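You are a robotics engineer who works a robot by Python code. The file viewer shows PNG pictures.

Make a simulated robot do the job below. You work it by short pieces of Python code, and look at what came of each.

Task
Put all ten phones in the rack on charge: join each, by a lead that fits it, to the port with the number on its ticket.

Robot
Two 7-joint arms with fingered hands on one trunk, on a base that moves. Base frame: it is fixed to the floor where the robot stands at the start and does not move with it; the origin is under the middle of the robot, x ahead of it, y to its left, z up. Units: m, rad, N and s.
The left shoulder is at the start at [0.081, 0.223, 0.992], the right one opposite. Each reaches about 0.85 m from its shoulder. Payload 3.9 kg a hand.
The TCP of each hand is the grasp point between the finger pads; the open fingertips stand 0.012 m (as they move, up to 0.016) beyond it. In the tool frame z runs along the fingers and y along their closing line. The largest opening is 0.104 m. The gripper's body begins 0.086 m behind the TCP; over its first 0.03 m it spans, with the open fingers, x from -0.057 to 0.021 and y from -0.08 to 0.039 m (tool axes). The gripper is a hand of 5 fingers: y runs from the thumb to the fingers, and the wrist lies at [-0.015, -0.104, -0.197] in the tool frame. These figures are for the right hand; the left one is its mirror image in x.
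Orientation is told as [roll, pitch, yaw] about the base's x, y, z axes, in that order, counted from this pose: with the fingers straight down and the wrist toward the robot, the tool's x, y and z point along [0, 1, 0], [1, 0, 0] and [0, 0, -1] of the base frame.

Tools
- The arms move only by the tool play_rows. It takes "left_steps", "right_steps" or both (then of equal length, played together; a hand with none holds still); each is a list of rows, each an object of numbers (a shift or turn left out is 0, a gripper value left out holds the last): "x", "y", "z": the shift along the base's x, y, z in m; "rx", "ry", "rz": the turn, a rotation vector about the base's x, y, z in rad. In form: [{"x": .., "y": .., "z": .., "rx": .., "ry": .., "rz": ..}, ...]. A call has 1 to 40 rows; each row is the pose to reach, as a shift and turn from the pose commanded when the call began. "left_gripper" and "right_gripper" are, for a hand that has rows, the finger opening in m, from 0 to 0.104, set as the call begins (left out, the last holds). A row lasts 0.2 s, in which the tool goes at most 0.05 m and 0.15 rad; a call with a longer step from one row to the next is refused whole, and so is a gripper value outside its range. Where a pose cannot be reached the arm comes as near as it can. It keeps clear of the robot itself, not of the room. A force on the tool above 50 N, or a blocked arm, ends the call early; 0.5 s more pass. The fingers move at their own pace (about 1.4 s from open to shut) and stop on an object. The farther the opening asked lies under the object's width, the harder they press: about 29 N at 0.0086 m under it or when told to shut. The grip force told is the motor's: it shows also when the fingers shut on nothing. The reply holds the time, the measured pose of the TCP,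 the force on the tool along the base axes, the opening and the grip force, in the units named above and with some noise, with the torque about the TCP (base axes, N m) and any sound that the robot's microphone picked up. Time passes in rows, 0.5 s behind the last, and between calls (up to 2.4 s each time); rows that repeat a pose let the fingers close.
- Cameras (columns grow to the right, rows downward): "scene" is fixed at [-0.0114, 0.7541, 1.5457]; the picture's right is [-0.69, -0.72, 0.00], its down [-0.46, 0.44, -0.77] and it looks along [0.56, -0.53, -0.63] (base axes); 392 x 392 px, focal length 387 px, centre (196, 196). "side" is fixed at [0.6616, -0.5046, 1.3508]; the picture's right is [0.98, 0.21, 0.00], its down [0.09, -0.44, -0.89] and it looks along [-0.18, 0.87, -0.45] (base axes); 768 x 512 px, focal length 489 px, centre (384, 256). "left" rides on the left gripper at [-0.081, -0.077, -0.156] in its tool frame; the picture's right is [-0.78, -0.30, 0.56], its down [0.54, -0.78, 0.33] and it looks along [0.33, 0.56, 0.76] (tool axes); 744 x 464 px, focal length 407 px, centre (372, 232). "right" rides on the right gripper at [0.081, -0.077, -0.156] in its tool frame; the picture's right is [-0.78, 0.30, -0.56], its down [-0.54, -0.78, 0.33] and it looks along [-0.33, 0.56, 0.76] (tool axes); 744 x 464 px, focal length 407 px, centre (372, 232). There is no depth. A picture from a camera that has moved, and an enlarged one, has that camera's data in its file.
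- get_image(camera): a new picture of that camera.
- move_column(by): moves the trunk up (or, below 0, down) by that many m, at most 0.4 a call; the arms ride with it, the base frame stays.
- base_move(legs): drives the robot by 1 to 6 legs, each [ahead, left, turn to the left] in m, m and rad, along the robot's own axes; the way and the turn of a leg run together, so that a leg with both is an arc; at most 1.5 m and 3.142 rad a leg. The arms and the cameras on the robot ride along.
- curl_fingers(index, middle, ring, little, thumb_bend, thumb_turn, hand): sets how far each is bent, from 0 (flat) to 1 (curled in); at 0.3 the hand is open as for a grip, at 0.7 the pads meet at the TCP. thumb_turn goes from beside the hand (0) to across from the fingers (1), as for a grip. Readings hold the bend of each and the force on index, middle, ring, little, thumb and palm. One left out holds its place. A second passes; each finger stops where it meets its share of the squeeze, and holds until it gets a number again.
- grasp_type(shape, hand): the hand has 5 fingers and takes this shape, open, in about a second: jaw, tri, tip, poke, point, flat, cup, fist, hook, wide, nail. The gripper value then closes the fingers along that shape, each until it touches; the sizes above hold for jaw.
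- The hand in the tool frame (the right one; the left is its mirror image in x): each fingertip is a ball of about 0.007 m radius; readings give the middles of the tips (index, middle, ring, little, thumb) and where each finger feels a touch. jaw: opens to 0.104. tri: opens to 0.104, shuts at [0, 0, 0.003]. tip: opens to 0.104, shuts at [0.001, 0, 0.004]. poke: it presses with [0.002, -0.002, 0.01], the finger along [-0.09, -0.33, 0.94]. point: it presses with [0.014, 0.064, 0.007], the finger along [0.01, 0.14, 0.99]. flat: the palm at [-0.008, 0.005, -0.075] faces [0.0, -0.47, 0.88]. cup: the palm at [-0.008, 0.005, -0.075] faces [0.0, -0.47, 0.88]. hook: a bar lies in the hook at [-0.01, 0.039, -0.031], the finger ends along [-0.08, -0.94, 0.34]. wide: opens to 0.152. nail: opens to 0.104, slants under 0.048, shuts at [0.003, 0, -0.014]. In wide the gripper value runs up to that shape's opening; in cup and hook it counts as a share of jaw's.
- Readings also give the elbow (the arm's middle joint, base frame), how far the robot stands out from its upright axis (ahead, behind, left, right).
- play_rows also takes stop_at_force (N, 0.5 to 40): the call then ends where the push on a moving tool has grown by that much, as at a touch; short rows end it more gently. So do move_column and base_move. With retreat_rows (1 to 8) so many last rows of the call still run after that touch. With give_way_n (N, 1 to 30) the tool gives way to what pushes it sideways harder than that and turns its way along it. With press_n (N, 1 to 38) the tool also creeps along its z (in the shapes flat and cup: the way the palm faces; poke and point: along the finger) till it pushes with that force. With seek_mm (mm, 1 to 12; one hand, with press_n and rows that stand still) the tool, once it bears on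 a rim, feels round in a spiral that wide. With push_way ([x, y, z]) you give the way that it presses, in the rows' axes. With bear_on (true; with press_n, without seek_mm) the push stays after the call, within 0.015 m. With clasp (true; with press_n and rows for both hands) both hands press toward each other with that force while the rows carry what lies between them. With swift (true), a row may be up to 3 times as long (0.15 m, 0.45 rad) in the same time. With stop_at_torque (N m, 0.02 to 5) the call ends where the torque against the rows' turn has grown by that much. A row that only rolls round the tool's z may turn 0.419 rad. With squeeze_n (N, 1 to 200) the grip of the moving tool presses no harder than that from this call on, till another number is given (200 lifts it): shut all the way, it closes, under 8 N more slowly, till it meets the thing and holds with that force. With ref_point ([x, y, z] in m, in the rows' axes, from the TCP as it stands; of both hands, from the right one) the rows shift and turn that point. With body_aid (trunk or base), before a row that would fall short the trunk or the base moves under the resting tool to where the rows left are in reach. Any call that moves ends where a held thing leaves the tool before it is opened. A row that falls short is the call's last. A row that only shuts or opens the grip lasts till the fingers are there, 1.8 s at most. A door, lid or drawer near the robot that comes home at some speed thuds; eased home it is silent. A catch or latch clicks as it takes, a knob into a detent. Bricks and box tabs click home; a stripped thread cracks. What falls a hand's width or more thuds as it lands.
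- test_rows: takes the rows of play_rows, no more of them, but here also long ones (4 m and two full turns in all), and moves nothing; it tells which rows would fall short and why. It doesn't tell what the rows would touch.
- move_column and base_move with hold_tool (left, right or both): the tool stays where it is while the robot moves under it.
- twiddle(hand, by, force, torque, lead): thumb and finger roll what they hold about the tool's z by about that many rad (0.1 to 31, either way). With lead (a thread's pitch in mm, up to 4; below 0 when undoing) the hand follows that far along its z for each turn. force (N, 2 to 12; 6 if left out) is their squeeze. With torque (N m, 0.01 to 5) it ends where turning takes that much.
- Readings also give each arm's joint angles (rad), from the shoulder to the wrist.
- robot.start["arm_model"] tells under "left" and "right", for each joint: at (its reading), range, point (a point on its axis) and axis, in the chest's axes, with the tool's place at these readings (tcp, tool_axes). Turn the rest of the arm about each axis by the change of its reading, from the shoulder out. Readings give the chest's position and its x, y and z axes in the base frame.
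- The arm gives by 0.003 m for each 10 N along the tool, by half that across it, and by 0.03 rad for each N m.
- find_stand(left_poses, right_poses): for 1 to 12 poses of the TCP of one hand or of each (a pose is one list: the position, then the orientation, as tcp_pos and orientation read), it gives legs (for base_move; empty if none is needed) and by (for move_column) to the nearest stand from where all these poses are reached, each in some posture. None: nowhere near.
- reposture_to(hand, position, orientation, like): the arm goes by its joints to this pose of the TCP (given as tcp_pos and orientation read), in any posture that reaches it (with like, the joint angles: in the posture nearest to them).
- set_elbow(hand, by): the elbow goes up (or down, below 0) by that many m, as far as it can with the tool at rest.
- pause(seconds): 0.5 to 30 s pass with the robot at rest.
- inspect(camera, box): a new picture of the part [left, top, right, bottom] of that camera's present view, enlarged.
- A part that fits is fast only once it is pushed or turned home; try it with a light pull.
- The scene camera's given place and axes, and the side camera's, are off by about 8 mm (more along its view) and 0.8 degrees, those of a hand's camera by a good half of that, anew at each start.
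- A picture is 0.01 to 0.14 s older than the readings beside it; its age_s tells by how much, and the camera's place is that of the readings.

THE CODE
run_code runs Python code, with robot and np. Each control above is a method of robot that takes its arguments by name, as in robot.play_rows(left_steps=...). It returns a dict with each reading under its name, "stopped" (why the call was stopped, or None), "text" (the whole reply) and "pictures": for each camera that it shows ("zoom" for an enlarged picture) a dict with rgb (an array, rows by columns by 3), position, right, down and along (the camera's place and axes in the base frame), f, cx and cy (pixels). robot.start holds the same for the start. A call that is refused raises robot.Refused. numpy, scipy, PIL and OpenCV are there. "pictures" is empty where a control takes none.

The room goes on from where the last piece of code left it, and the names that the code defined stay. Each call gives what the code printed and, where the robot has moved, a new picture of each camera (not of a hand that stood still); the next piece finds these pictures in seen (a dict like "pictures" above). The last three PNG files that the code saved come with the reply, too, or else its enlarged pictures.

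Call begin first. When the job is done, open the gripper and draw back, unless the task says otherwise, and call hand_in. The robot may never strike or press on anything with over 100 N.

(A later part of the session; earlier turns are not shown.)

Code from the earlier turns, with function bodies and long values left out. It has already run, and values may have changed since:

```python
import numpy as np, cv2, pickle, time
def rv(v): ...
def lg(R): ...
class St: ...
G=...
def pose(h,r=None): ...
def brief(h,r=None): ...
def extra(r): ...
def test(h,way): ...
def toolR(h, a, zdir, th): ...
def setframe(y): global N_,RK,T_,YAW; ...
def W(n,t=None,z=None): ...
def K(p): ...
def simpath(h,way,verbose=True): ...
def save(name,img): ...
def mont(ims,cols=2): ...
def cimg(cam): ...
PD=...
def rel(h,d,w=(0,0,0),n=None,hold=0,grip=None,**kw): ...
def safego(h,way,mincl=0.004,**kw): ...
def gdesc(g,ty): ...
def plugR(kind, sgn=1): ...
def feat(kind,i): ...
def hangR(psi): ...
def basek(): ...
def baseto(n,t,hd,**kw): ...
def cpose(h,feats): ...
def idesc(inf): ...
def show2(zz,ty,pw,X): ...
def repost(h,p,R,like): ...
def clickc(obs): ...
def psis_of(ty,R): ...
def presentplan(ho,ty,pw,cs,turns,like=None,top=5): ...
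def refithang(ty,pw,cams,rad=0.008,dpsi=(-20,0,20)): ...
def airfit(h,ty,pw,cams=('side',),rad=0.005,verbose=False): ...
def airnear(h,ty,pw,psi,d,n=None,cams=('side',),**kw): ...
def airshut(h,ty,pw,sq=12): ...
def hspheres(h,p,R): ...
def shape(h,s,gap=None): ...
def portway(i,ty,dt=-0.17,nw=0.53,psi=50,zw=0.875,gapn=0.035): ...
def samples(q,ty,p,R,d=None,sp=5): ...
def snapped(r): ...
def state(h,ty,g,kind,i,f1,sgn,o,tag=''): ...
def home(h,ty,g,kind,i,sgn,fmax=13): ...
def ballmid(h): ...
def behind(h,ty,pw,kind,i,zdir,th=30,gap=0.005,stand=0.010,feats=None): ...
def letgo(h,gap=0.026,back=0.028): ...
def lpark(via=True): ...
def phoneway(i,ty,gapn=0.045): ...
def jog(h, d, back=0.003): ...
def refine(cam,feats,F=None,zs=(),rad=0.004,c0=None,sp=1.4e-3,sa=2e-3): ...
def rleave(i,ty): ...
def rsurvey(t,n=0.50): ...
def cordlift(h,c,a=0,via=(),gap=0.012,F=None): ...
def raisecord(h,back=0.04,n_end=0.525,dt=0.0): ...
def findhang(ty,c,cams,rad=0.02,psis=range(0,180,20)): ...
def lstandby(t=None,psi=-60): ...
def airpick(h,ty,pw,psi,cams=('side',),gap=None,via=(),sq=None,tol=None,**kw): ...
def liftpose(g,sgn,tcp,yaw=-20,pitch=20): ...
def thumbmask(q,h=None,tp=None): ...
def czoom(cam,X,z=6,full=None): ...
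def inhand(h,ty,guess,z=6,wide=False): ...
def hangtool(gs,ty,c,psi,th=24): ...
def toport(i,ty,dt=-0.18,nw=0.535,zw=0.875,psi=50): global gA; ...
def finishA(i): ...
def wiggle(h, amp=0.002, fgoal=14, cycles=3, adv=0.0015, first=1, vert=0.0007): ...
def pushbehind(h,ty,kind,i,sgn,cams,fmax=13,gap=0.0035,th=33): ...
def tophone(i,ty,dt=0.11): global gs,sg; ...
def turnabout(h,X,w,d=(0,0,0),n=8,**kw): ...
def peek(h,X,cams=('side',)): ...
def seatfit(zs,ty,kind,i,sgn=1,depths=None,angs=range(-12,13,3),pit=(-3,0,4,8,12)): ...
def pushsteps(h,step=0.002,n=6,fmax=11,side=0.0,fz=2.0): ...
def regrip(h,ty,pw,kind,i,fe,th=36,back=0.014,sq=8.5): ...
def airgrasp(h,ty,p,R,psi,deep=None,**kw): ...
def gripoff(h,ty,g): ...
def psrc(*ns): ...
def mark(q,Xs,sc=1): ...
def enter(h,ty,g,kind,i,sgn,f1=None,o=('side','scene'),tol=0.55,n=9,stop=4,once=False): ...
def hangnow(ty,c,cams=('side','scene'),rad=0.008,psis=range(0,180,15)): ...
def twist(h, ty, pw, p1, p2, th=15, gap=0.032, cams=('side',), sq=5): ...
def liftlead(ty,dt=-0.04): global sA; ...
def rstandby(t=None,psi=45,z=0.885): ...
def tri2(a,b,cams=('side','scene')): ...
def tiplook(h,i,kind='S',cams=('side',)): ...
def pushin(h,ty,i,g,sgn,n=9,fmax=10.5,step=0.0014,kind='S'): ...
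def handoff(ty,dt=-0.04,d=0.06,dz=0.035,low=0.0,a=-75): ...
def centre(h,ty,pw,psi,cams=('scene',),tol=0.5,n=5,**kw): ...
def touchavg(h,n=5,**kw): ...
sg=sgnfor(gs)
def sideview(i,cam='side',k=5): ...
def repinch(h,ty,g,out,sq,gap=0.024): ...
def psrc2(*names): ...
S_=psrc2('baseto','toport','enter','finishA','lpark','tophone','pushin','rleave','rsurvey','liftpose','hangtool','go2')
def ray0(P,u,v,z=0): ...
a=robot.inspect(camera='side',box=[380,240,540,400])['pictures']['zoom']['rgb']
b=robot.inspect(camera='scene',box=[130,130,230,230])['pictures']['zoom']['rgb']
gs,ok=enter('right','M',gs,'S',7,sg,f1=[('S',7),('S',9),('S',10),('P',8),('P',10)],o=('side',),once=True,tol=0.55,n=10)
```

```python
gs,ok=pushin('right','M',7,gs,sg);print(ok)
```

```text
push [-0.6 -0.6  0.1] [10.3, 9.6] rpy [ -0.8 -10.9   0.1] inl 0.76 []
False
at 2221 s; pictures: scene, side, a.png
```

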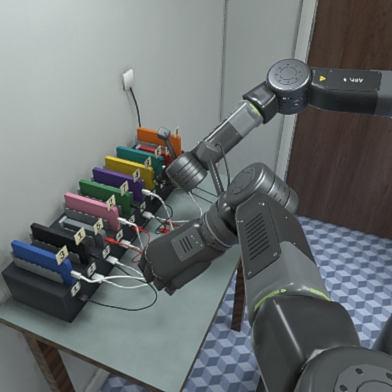

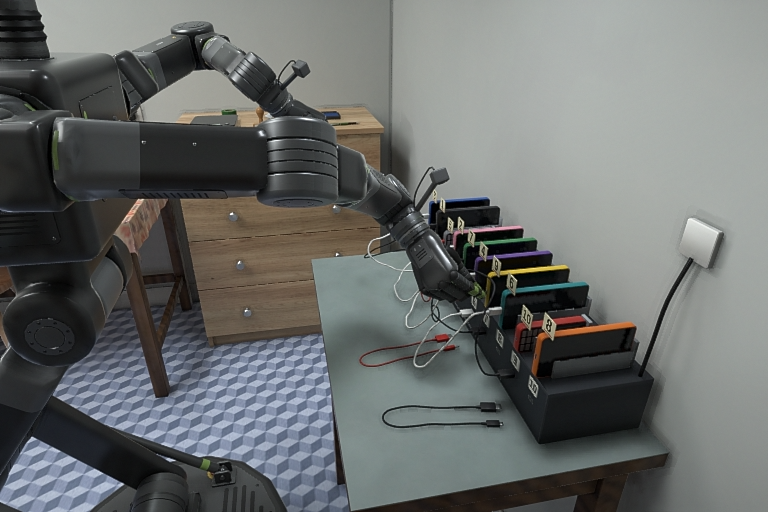

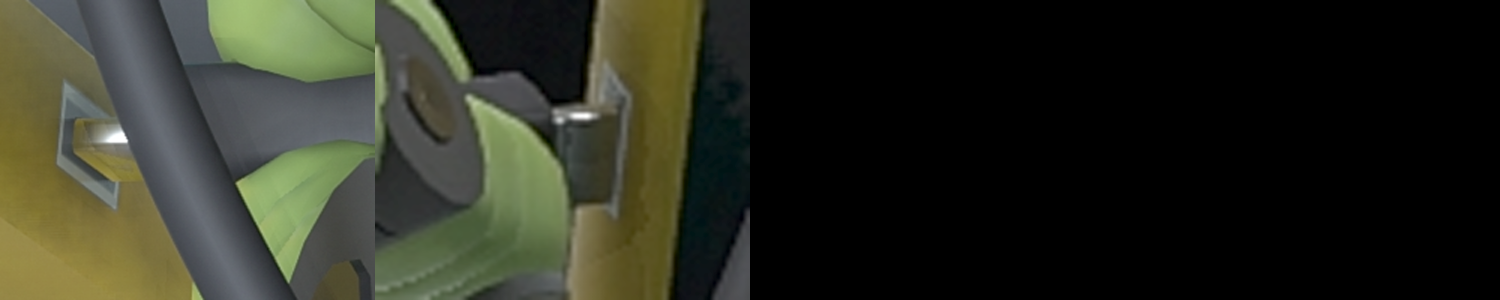

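```python
gs_bad=gs
_=psrc2('state','inhand')
pw,g_,e,w,F,inf=state('right','M',gs,'S',7,[('S',7),('S',9),('S',10),('P',8),('P',10)],sg,('side',),'x')
show2(G.last[2],'M',pw,feat('S',7));print(gdesc(g_,'M'))
```

```text
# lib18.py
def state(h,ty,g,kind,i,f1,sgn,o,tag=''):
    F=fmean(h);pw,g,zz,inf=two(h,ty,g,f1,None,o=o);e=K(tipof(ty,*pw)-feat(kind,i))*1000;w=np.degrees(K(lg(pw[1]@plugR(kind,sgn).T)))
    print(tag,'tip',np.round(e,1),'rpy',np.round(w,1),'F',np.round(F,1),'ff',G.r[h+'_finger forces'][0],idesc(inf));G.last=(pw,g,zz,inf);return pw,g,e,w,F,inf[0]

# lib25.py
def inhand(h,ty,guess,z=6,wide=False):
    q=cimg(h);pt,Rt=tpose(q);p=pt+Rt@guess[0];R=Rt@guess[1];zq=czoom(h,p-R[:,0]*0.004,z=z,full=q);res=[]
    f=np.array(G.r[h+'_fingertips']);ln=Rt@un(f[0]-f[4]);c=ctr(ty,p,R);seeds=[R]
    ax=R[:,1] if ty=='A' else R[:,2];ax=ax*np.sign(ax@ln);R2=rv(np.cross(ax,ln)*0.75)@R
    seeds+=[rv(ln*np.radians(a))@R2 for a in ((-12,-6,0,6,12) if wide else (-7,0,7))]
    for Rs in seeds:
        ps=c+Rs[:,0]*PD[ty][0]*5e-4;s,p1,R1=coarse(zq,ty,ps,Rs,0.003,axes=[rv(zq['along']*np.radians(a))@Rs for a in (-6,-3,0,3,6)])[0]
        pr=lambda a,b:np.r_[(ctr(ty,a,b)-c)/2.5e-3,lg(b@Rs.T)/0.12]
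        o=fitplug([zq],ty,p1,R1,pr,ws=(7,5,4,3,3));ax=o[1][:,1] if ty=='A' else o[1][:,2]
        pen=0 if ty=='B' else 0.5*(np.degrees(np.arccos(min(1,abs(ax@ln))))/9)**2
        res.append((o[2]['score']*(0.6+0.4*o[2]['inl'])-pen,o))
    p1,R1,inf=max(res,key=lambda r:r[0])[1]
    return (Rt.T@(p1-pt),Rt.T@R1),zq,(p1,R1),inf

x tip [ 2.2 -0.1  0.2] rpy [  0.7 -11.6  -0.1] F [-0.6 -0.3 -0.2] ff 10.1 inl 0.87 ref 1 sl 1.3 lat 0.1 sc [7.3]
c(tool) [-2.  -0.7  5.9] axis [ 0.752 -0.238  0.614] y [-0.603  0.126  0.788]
at 2227 s; pictures: scene, side, a.png
```

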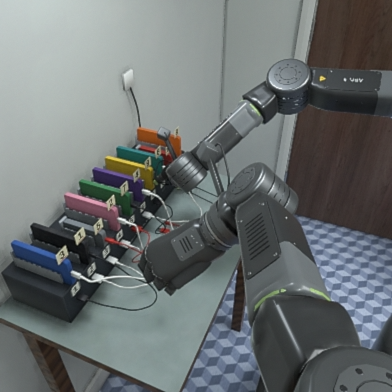

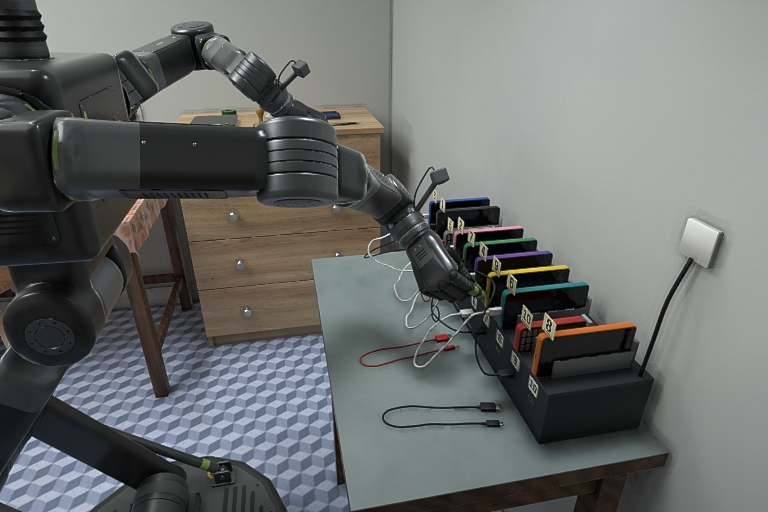

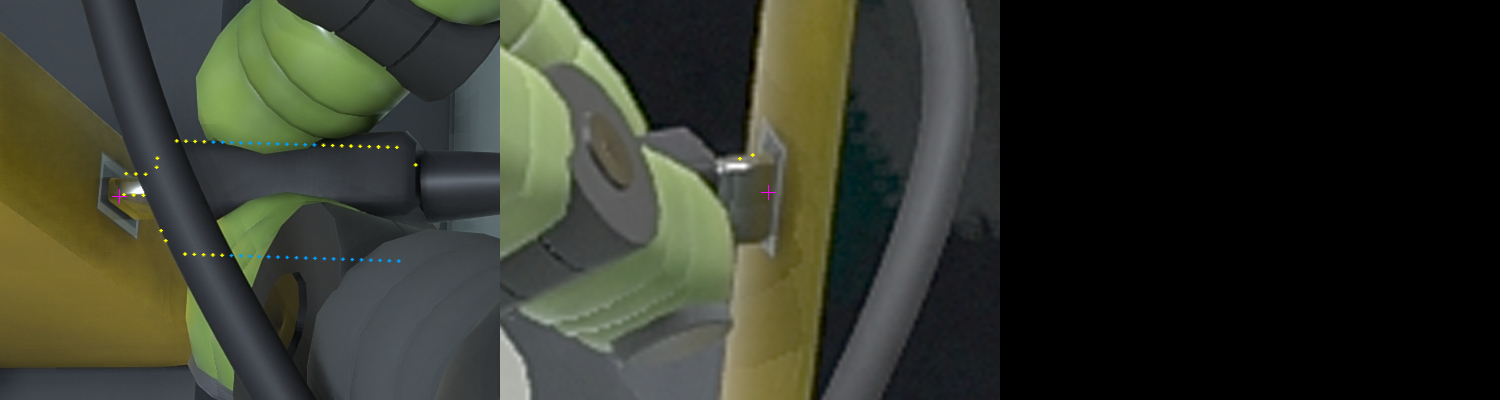

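```python
fe=[('S',7),('S',9),('S',10),('P',8),('P',10)]
pt,Rt=cpose('right',fe);Rp=plugR('S',sg);pp=feat('S',7)+N_*(0.002-PD['M'][3]*1e-3)
gs=(Rt.T@(pp-pt),Rt.T@Rp);print(gdesc(gs,'M'))
pw,g_,e,w,F,inf=state('right','M',gs,'S',7,fe,sg,('side',),'x')
show2(G.last[2],'M',pw,feat('S',7));print(gdesc(g_,'M'))
ims=[]
for k in range(3):
    r=rel('right',W(0.0014,0,0),n=3,hold=2);F=K(np.array(r['right_mean force']));print(np.round(F,1),r['right_finger forces'][::4],extra(r));ims+=tiplook('right',7)
    if snapped(r) or F[0]<-7 or abs(F[2])>2.5:break
save('b.png',mont([cv2.resize(i,(375,300)) for i in ims[-8:]],4))
```

```text
c(tool) [-0.8 -0.8  4.6] axis [ 0.616 -0.208  0.759] y [-0.738  0.183  0.649]
x tip [ 1.8  0.2 -0.4] rpy [ 1.1 -0.7  0.5] F [-0.2 -0.  -0. ] ff 10.0 inl 0.90 ref 1 sl 0.2 lat 0.1 sc [7.1]
c(tool) [-1.4 -0.8  4.6] axis [ 0.623 -0.219  0.751] y [-0.736  0.161  0.657]
[-2.9 -0.  -0.1] [10.1, 9.8] []
[-3.8 -0.6  0.4] [10.4, 9.7] []
[-4.7 -0.9  0.9] [10.7, 9.7] []
at 2241 s; pictures: scene, side, a.png, b.png
```

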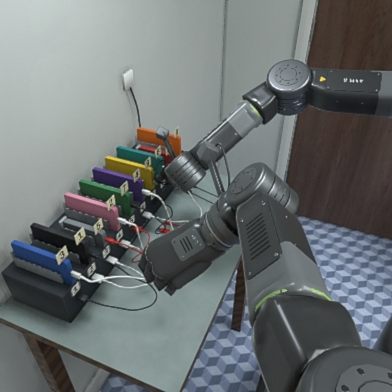

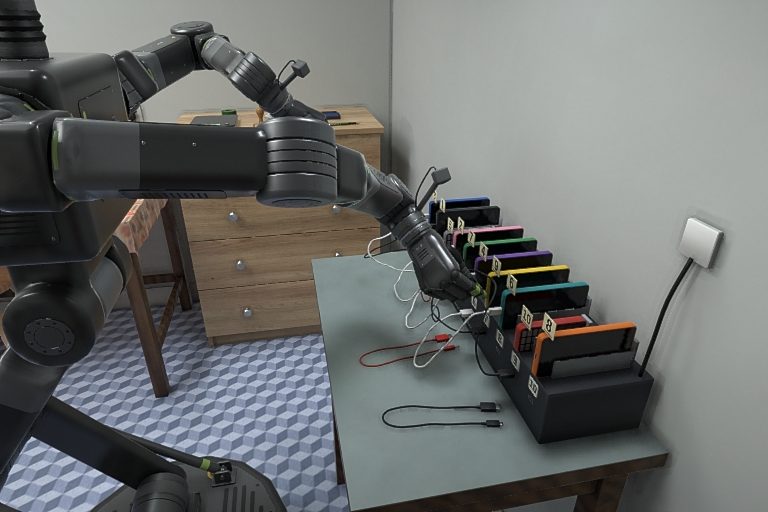

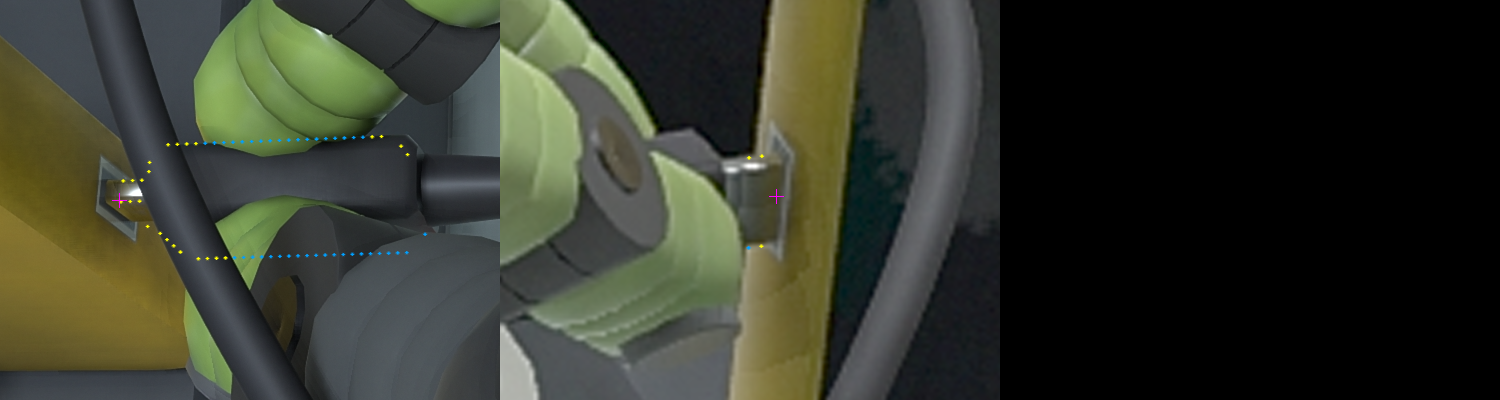

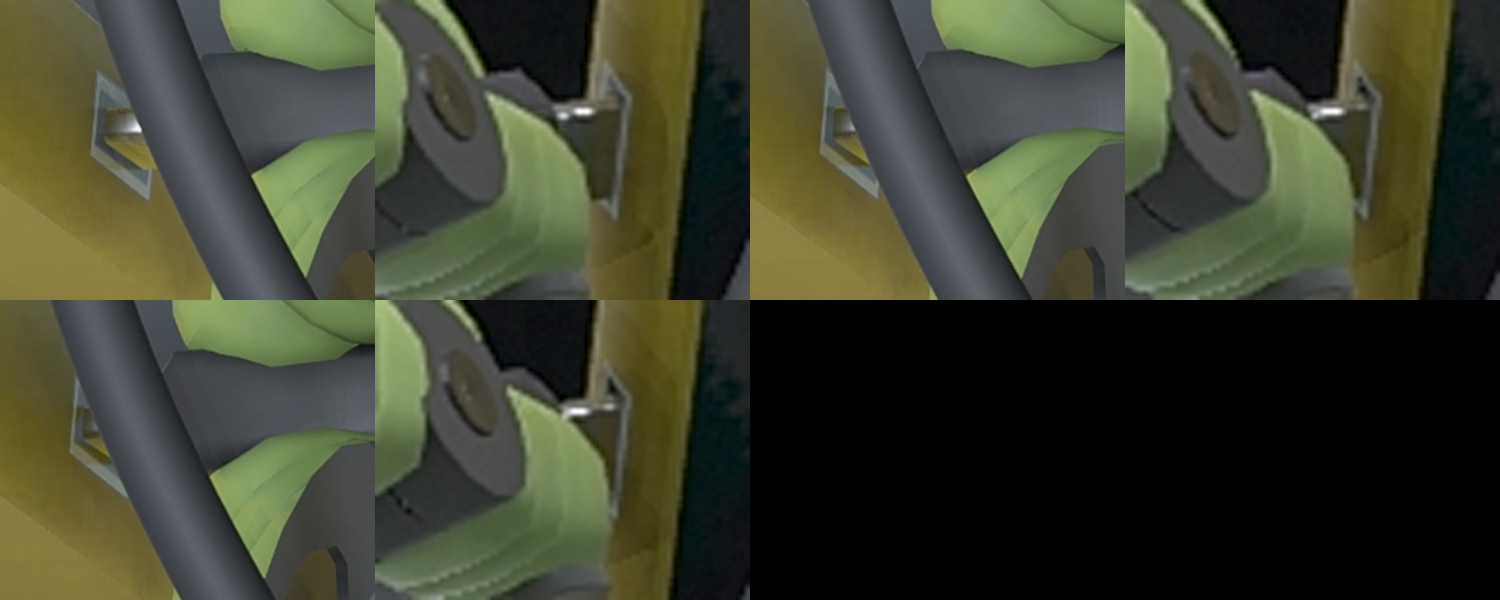

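```python
gs=g_
pw,g_,e,w,F,inf=state('right','M',gs,'S',7,fe,sg,('side',),'x')
show2(G.last[2],'M',pw,feat('S',7));print(gdesc(g_,'M'));print(brief('right'),G.r['right_fingertips'][::4])
```

```text
x tip [ 1.6  0.8 -0.1] rpy [ 0.8 -2.   1.9] F [-3.9 -1.   0.8] ff 10.7 inl 0.88 ref 1 sl 0.0 lat 0.0 sc [0.]
c(tool) [-3.8  0.6  3.1] axis [ 0.633 -0.247  0.734] y [-0.72   0.161  0.675]
right p=[0.6783 0.2417 0.9156] o=[ 0.85   0.183 -1.378] F=[-3.17, -2.41, 0.8] gap=0.0003 grip=8.5 ff=[10.7, 0.0, 0.0, 0.0, 9.9, 0.0] q=[1.541, 0.04, -2.079, 1.089, -2.187, 1.518, 0.255] stop=None [[0.0006, 0.0057, 0.0043], [-0.0051, -0.0089, 0.003]]
at 2247 s; pictures: scene, side, a.png
```

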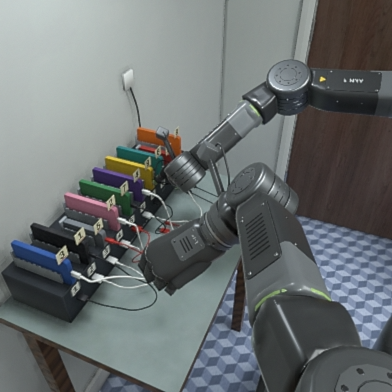

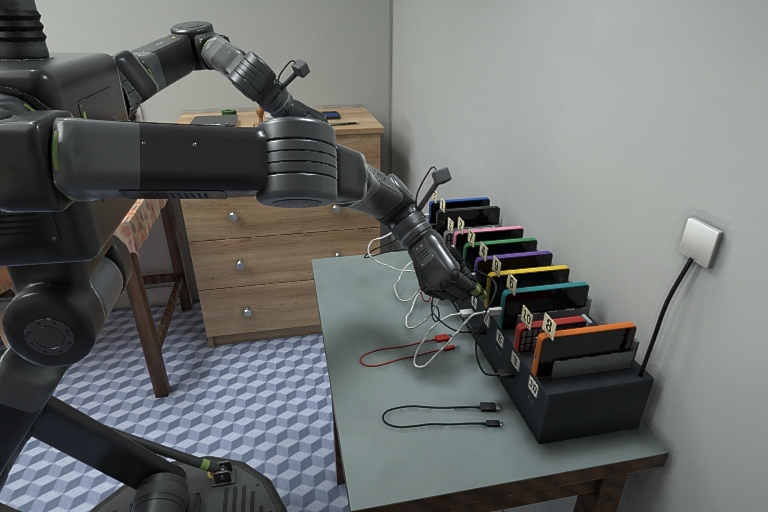

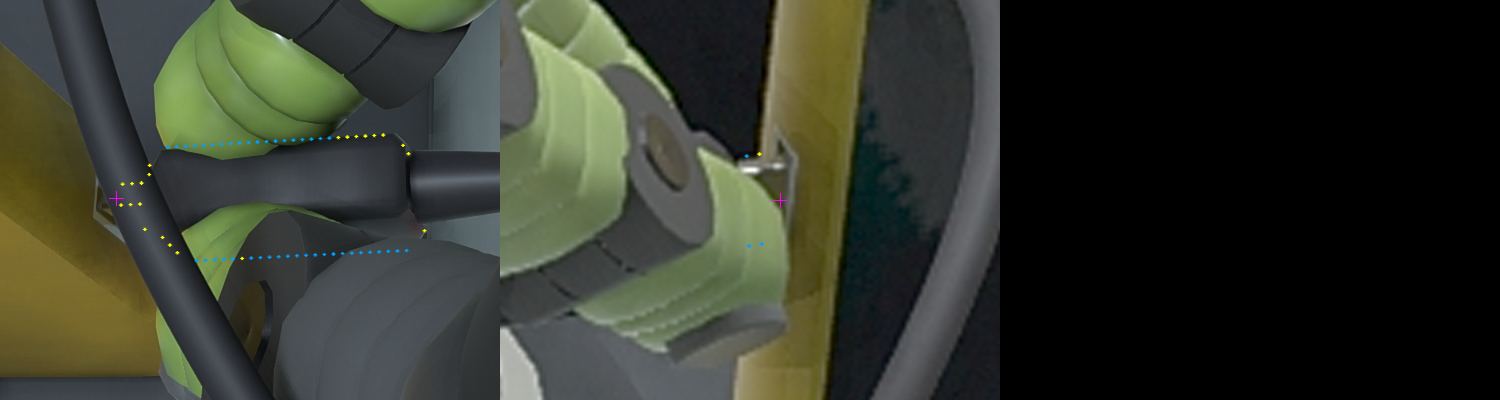

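```python
gs=g_
r=rel('right',W(-0.0015,-0.0007,0.0004),n=3,hold=2,squeeze_n=10.5);print(np.round(K(np.array(r['right_mean force'])),1),r['right_finger forces'][::4],r['right_fingertips'][::4],r.get('right_touches'))
ims=tiplook('right',7)
print([k for k in r.keys() if k.startswith('right')])
save('b.png',mont([cv2.resize(i,(600,480)) for i in ims[-8:]],2))
```

```text
[-1.5 -0.9  0. ] [12.1, 11.3] [[0.0036, 0.0066, 0.0052], [-0.0048, -0.008, 0.0019]] None
['right_tcp_pos', 'right_orientation', 'right_contact_force', 'right_mean force', 'right_torque', 'right_finger_gap', 'right_grip_force', 'right_shape', 'right_bend', 'right_finger forces', 'right_fingertips', 'right_touch', 'right_joint angles', 'right_elbow', "right joints allow a turn about the tool's z of"]
at 2251 s; pictures: scene, side, b.png
```

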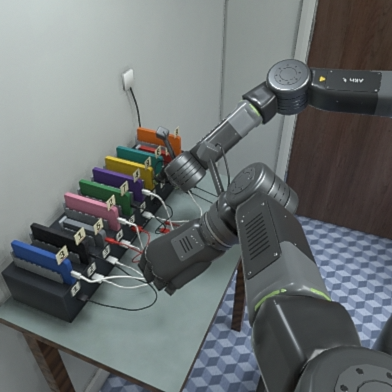

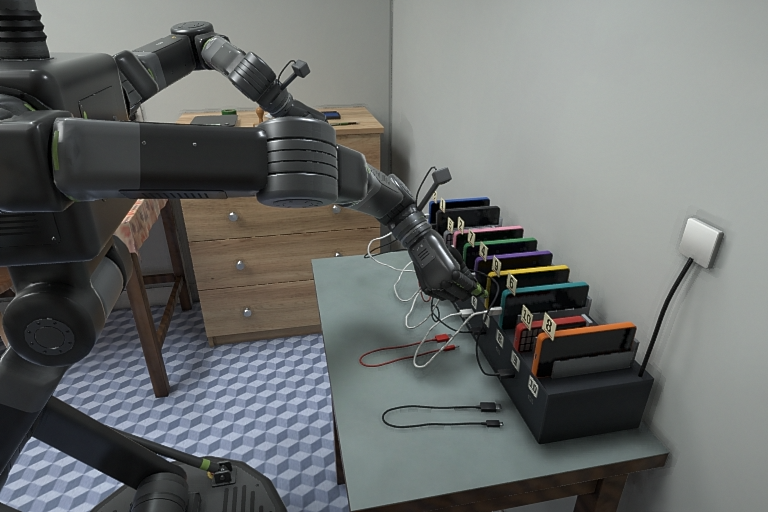

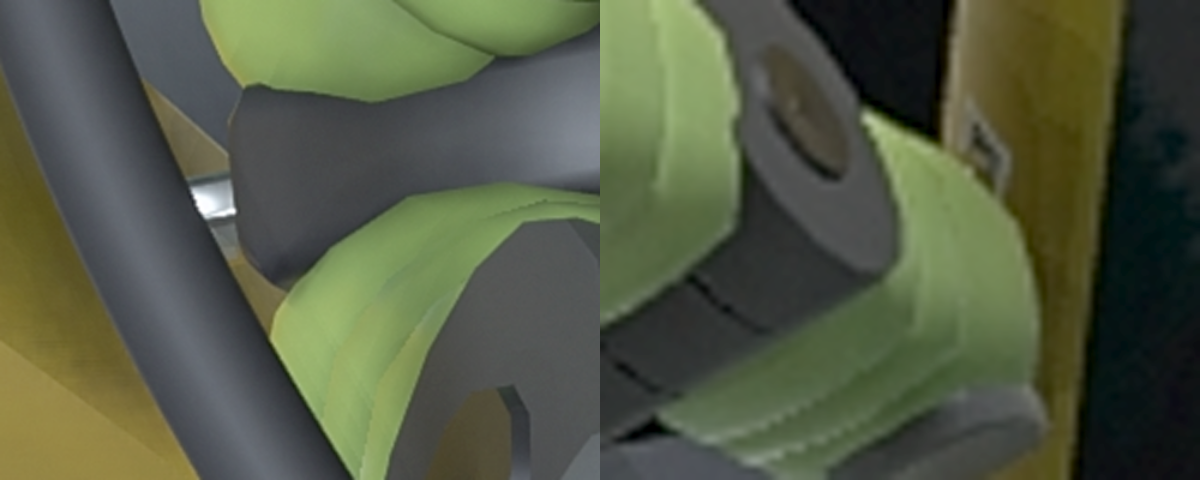

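```python
r=rel('right',W(0,0,0),n=1,hold=2,squeeze_n=7.5);print(np.round(K(np.array(r['right_mean force'])),1),r['right_finger forces'][::4],r['right_fingertips'][::4],r.get('right_touch'))
z=robot.inspect(camera='right',box=[300,270,450,390])['pictures']['zoom']['rgb'];save('b.png',z)
pw,g_,e,w,F,inf=state('right','M',gs,'S',7,fe,sg,('side',),'x')
show2(G.last[2],'M',pw,feat('S',7));print(gdesc(g_,'M'))
```

```text
[-1.  -1.5  0.2] [10.5, 9.5] [[0.0021, 0.0053, 0.0051], [-0.0047, -0.0076, 0.0029]] [[0.0006, 0.0019, 0.004], None, None, None, [-0.0028, -0.0031, 0.0036]]
x tip [ 1.7  0.8 -0.4] rpy [ 1.  -1.6  4.5] F [-1.3 -0.7 -0. ] ff 10.1 inl 0.83 ref 1 sl 0.0 lat 0.0 sc [0.]
c(tool) [-4.3  1.   3.1] axis [ 0.613 -0.289  0.735] y [-0.726  0.159  0.669]
at 2259 s; pictures: scene, side, b.png, a.png
```

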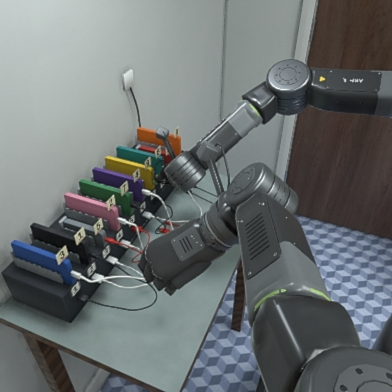

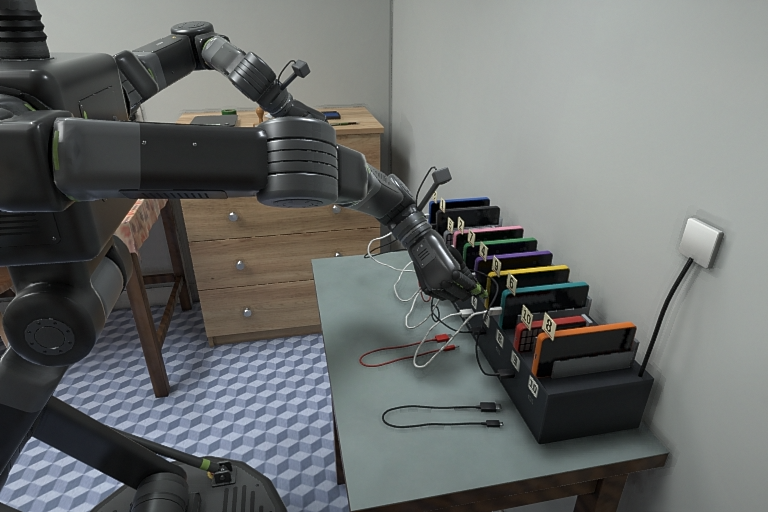

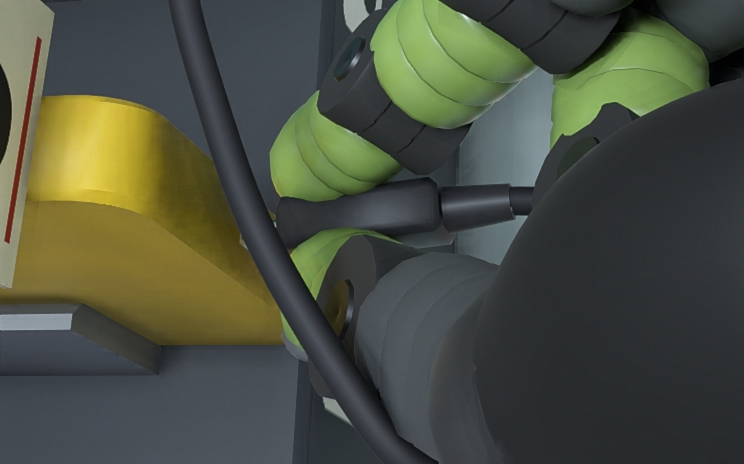

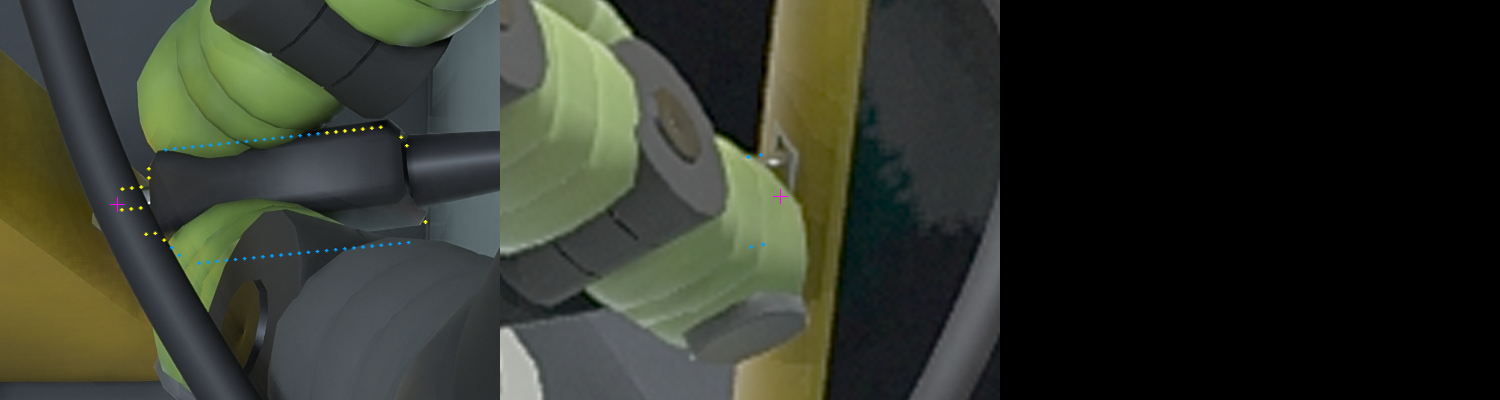

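```python
gs=g_
r=rel('right',W(-0.012,0,0),n=4,hold=1);print(brief('right'))
_=psrc2('cordlift','raisecord','airpick','airgrasp','airnear','airshut','airfit','handoff','rstandby','lstandby','liftlead','hangnow','findhang')
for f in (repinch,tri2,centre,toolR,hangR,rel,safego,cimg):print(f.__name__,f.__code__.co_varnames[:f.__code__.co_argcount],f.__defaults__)
```

```text
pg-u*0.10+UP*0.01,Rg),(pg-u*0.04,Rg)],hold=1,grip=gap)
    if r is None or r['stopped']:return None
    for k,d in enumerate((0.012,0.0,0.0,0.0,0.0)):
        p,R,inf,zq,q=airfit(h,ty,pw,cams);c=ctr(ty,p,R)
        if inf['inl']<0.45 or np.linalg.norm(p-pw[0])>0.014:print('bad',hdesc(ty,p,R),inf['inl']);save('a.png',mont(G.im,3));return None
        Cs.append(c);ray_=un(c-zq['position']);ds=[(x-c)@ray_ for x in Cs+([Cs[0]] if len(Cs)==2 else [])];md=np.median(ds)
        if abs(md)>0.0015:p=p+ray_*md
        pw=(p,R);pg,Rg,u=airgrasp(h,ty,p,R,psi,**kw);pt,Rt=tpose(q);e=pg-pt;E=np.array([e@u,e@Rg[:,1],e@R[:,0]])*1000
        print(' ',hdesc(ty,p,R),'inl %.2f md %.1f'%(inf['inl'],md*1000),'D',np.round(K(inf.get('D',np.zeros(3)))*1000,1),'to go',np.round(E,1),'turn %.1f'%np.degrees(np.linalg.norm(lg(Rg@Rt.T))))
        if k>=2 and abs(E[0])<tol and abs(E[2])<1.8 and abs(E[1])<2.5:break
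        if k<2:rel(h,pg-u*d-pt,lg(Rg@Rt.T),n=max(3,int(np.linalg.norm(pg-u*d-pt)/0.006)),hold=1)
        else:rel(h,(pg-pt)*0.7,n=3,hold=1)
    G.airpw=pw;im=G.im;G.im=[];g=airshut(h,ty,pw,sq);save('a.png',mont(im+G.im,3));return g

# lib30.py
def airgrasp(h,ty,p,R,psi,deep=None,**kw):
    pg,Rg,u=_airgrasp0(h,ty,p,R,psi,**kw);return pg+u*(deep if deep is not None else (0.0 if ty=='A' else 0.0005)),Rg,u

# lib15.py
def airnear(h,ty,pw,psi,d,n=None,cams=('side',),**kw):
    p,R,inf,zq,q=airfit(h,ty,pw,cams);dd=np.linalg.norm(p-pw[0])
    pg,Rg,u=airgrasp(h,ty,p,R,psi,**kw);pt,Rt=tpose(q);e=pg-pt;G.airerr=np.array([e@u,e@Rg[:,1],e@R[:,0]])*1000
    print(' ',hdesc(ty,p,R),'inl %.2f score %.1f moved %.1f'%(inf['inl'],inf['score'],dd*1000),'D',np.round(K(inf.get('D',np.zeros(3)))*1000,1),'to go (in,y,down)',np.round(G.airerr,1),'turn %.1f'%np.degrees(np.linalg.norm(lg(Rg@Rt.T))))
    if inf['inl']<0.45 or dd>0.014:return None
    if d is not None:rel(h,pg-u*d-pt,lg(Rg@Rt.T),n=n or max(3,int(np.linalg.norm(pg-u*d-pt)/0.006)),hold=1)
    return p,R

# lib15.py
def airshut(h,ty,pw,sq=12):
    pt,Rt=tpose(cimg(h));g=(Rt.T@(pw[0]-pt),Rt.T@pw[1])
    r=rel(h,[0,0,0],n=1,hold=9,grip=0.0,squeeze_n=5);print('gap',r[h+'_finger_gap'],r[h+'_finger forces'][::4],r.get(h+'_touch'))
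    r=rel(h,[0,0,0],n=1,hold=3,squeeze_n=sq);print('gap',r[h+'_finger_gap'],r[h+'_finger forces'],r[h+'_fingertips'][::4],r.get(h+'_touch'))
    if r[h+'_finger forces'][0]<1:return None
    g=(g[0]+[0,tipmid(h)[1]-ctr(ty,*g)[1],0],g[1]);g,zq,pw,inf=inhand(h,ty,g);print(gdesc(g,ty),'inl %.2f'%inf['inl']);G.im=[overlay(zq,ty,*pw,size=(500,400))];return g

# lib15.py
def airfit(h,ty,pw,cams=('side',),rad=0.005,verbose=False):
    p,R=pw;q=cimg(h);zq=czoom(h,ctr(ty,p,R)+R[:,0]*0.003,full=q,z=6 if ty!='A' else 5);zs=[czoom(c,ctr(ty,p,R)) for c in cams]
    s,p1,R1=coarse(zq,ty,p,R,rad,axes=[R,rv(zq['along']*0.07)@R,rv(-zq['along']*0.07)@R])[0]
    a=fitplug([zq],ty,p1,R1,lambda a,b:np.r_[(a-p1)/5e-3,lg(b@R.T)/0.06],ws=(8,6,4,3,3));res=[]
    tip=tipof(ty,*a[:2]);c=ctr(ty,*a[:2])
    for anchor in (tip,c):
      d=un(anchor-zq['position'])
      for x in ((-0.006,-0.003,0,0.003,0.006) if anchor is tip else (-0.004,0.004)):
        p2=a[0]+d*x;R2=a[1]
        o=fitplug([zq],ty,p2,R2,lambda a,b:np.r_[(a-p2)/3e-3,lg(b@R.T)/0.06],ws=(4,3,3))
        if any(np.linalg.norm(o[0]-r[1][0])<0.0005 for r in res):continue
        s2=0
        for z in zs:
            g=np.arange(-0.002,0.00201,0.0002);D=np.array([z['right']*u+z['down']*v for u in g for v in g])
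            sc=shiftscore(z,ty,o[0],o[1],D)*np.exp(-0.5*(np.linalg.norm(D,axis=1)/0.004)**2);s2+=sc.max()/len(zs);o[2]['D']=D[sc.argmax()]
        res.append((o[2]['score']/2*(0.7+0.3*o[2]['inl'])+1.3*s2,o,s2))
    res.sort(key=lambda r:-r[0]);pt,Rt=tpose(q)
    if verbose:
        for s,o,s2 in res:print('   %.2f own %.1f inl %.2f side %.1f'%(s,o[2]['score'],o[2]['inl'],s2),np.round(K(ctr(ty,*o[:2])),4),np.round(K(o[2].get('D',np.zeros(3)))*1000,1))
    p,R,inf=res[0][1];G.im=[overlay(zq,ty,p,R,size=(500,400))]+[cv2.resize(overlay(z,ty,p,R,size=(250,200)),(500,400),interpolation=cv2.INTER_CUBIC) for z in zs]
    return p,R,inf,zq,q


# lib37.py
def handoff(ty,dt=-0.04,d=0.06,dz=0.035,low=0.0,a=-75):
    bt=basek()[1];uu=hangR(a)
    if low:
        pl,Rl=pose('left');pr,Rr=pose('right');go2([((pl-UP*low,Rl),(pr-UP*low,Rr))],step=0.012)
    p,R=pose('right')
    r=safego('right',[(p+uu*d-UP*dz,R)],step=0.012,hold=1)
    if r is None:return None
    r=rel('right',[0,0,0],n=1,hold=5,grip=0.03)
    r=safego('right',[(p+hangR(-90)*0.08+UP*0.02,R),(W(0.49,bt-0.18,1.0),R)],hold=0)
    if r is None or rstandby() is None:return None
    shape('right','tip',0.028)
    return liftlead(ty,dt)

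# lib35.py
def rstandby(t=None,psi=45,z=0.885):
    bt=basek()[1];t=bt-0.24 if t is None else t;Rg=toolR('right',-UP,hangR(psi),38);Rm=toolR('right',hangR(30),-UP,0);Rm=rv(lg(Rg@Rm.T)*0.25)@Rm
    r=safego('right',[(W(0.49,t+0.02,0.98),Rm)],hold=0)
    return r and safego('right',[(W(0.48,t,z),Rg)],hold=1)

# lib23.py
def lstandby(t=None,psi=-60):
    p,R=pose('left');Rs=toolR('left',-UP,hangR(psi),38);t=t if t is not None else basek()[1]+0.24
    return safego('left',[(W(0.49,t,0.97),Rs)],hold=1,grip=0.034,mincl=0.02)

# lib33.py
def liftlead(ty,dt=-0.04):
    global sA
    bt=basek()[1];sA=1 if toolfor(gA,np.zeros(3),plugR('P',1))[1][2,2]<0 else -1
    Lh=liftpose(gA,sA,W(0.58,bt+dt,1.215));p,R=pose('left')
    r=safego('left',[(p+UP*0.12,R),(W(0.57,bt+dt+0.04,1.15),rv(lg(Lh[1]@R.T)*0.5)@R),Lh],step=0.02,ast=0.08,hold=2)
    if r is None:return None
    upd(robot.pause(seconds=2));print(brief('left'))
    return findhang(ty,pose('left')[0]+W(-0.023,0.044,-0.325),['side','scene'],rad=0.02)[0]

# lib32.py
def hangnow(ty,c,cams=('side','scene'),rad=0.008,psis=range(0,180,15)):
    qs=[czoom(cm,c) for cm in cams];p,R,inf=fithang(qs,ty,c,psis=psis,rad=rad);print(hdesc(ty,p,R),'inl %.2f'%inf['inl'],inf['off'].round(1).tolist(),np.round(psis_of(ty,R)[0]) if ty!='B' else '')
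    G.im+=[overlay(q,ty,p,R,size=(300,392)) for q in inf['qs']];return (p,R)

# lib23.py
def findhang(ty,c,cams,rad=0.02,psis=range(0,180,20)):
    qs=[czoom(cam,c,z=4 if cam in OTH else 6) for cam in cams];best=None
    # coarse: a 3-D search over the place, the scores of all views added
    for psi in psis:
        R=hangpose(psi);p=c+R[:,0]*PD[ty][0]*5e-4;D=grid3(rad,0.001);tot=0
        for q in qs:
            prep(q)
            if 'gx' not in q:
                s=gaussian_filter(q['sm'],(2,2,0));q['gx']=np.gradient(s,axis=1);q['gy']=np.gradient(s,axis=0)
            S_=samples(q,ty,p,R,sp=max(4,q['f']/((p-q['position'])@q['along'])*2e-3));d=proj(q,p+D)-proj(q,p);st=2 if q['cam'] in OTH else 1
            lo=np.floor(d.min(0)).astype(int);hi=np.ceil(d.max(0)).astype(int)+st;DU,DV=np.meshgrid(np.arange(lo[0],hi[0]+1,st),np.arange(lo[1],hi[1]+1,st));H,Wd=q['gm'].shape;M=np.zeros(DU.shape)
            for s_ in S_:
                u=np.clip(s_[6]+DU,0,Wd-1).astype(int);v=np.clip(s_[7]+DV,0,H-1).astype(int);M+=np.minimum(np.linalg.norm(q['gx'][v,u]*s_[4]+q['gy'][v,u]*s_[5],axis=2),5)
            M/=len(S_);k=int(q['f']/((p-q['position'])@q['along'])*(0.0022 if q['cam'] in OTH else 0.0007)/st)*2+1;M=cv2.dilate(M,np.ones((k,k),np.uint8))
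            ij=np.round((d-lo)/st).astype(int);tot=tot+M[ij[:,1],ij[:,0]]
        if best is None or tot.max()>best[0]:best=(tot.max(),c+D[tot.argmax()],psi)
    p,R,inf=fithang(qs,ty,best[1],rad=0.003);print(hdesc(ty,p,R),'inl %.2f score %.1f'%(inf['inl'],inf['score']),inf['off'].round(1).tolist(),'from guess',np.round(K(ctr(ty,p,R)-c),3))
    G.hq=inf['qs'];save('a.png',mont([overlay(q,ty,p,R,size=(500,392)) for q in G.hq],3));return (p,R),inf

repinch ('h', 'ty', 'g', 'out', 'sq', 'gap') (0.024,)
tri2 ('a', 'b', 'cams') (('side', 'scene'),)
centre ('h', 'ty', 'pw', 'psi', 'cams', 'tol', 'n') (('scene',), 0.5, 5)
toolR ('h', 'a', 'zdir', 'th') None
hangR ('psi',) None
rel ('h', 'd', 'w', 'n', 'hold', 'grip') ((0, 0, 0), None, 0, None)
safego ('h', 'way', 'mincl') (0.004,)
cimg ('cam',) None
at 2263 s; pictures: scene, right, side
```

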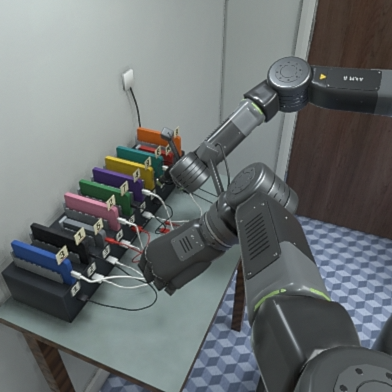

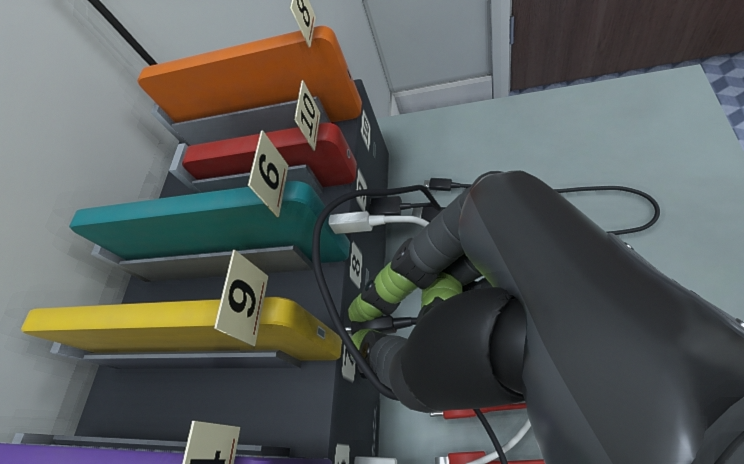

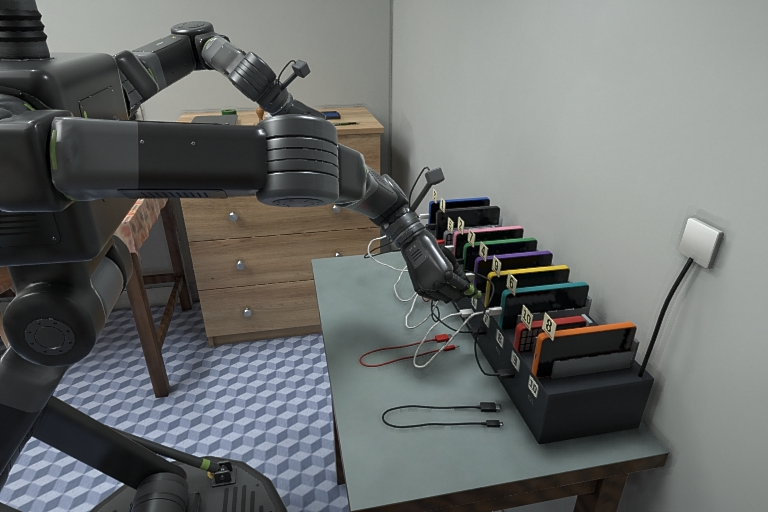

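```python
_=psrc2('cordlift','raisecord')
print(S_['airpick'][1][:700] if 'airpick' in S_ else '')
print(basek(),K(pose('left')[0]),K(pose('right')[0]))
for psi in (30,45,60):
    Hh=hangtool(gs,'M',W(0.56,-0.10,0.89),psi,th=30)
    p,R=pose('right');way=[(p+W(-0.04,0,0.003),R),(W(0.585,-0.07,0.925),rv(lg(Hh[1]@R.T)*0.25)@R),Hh]
    res=simpath('right',way);print(psi,test('right',way)[:60],np.round(res.min(0),3))
```

```text
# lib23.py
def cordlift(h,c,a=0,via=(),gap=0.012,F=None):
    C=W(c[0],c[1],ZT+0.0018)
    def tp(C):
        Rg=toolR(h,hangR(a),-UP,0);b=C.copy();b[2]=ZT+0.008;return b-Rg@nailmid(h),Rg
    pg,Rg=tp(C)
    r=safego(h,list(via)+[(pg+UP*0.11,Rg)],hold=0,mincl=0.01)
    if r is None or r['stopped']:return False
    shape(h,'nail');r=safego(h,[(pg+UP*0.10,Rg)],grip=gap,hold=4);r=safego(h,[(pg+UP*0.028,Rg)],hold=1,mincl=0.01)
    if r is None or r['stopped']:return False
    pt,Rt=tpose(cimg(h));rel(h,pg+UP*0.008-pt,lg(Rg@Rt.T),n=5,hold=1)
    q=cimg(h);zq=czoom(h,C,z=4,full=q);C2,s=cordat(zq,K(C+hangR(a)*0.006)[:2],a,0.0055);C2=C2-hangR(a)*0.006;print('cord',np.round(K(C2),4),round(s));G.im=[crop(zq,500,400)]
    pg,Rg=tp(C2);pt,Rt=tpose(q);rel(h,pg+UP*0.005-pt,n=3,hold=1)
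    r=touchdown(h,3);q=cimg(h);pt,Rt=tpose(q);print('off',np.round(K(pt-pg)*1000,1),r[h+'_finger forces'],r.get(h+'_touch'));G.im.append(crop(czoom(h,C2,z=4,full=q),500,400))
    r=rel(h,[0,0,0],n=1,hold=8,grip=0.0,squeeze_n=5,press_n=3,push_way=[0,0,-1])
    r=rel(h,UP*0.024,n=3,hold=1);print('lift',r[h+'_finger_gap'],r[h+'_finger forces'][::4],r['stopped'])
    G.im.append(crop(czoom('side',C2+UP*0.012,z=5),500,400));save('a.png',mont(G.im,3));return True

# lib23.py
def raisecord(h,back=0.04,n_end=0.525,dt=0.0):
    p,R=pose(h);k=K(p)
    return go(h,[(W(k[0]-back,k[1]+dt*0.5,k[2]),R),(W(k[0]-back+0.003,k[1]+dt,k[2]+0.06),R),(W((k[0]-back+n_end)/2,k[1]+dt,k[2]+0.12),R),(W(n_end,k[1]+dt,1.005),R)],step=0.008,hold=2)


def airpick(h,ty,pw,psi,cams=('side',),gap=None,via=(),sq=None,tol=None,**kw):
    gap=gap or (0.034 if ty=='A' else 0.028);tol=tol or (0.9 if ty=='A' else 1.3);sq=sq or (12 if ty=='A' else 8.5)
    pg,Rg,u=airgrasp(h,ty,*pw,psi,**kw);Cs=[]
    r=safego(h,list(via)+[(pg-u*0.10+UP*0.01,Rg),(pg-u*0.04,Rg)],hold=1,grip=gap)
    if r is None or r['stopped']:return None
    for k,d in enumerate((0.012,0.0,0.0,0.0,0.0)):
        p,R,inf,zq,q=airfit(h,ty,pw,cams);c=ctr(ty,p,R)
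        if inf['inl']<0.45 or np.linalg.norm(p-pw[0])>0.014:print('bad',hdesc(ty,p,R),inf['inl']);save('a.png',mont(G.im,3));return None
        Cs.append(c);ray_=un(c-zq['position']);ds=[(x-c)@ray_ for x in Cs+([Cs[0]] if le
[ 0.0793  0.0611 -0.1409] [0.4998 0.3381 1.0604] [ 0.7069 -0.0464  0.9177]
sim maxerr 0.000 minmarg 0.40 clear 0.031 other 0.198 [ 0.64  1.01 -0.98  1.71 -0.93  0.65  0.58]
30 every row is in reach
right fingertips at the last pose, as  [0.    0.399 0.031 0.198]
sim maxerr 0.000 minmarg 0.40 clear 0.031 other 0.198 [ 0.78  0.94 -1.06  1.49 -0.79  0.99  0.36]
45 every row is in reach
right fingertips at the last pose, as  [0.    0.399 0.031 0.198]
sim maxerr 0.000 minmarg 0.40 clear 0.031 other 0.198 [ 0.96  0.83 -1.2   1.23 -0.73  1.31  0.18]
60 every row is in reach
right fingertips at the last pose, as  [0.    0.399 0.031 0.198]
at 2267 s; pictures: scene, side
```

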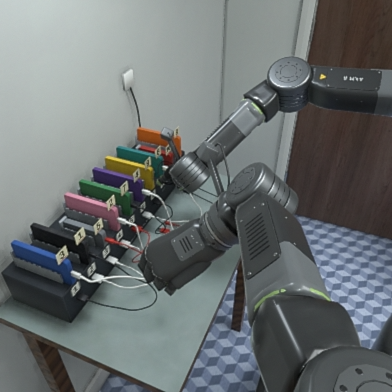

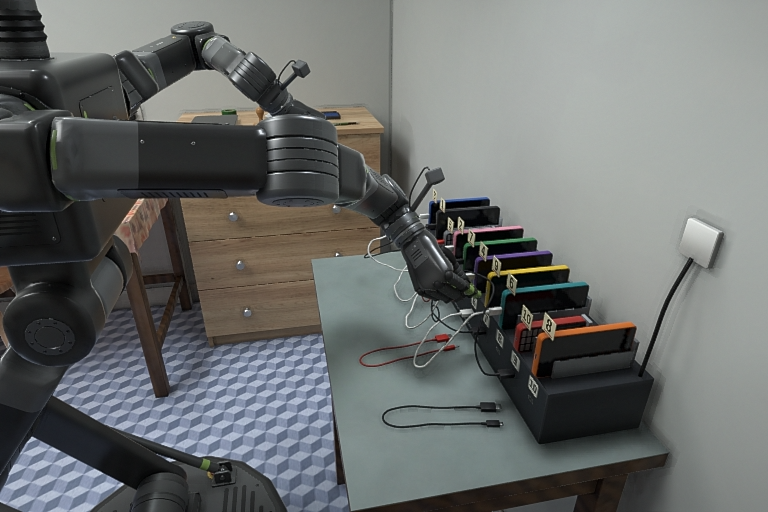

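```python
G.clip=None
Hh=hangtool(gs,'M',W(0.54,-0.13,0.895),50,th=30)
p,R=pose('right');way=[(p+W(-0.04,0,0.003),R),(W(0.585,-0.08,0.93),rv(lg(Hh[1]@R.T)*0.25)@R),Hh]
r=safego('right',way,step=0.02,ast=0.08,hold=1);print(brief('right'))
baseto(0.075,-0.11,0,hold_tool='right');print(brief('right'),K(pose('right')[0]))
```

```text
right p=[0.5468 0.088  0.8932] o=[-1.046  0.001  2.851] F=[-0.1, 0.5, 0.3] gap=0.0003 grip=7.5 ff=[9.6, 0.0, 0.0, 0.0, 9.7, 0.1] q=[0.935, 1.025, -1.283, 1.454, -0.611, 1.082, 0.19] stop=None
base [ 0.073 -0.103 -0.026] None []
right p=[0.5469 0.0894 0.8933] o=[-1.043  0.     2.848] F=[-0.8, 0.0, -0.1] gap=0.0003 grip=7.4 ff=[9.7, 0.0, 0.0, 0.1, 9.7, 0.0] q=[1.012, 0.744, -1.393, 1.585, -0.812, 0.731, 0.483] stop=None [ 0.5378 -0.1336  0.8933]
at 2281 s; pictures: scene, right, left, side
```

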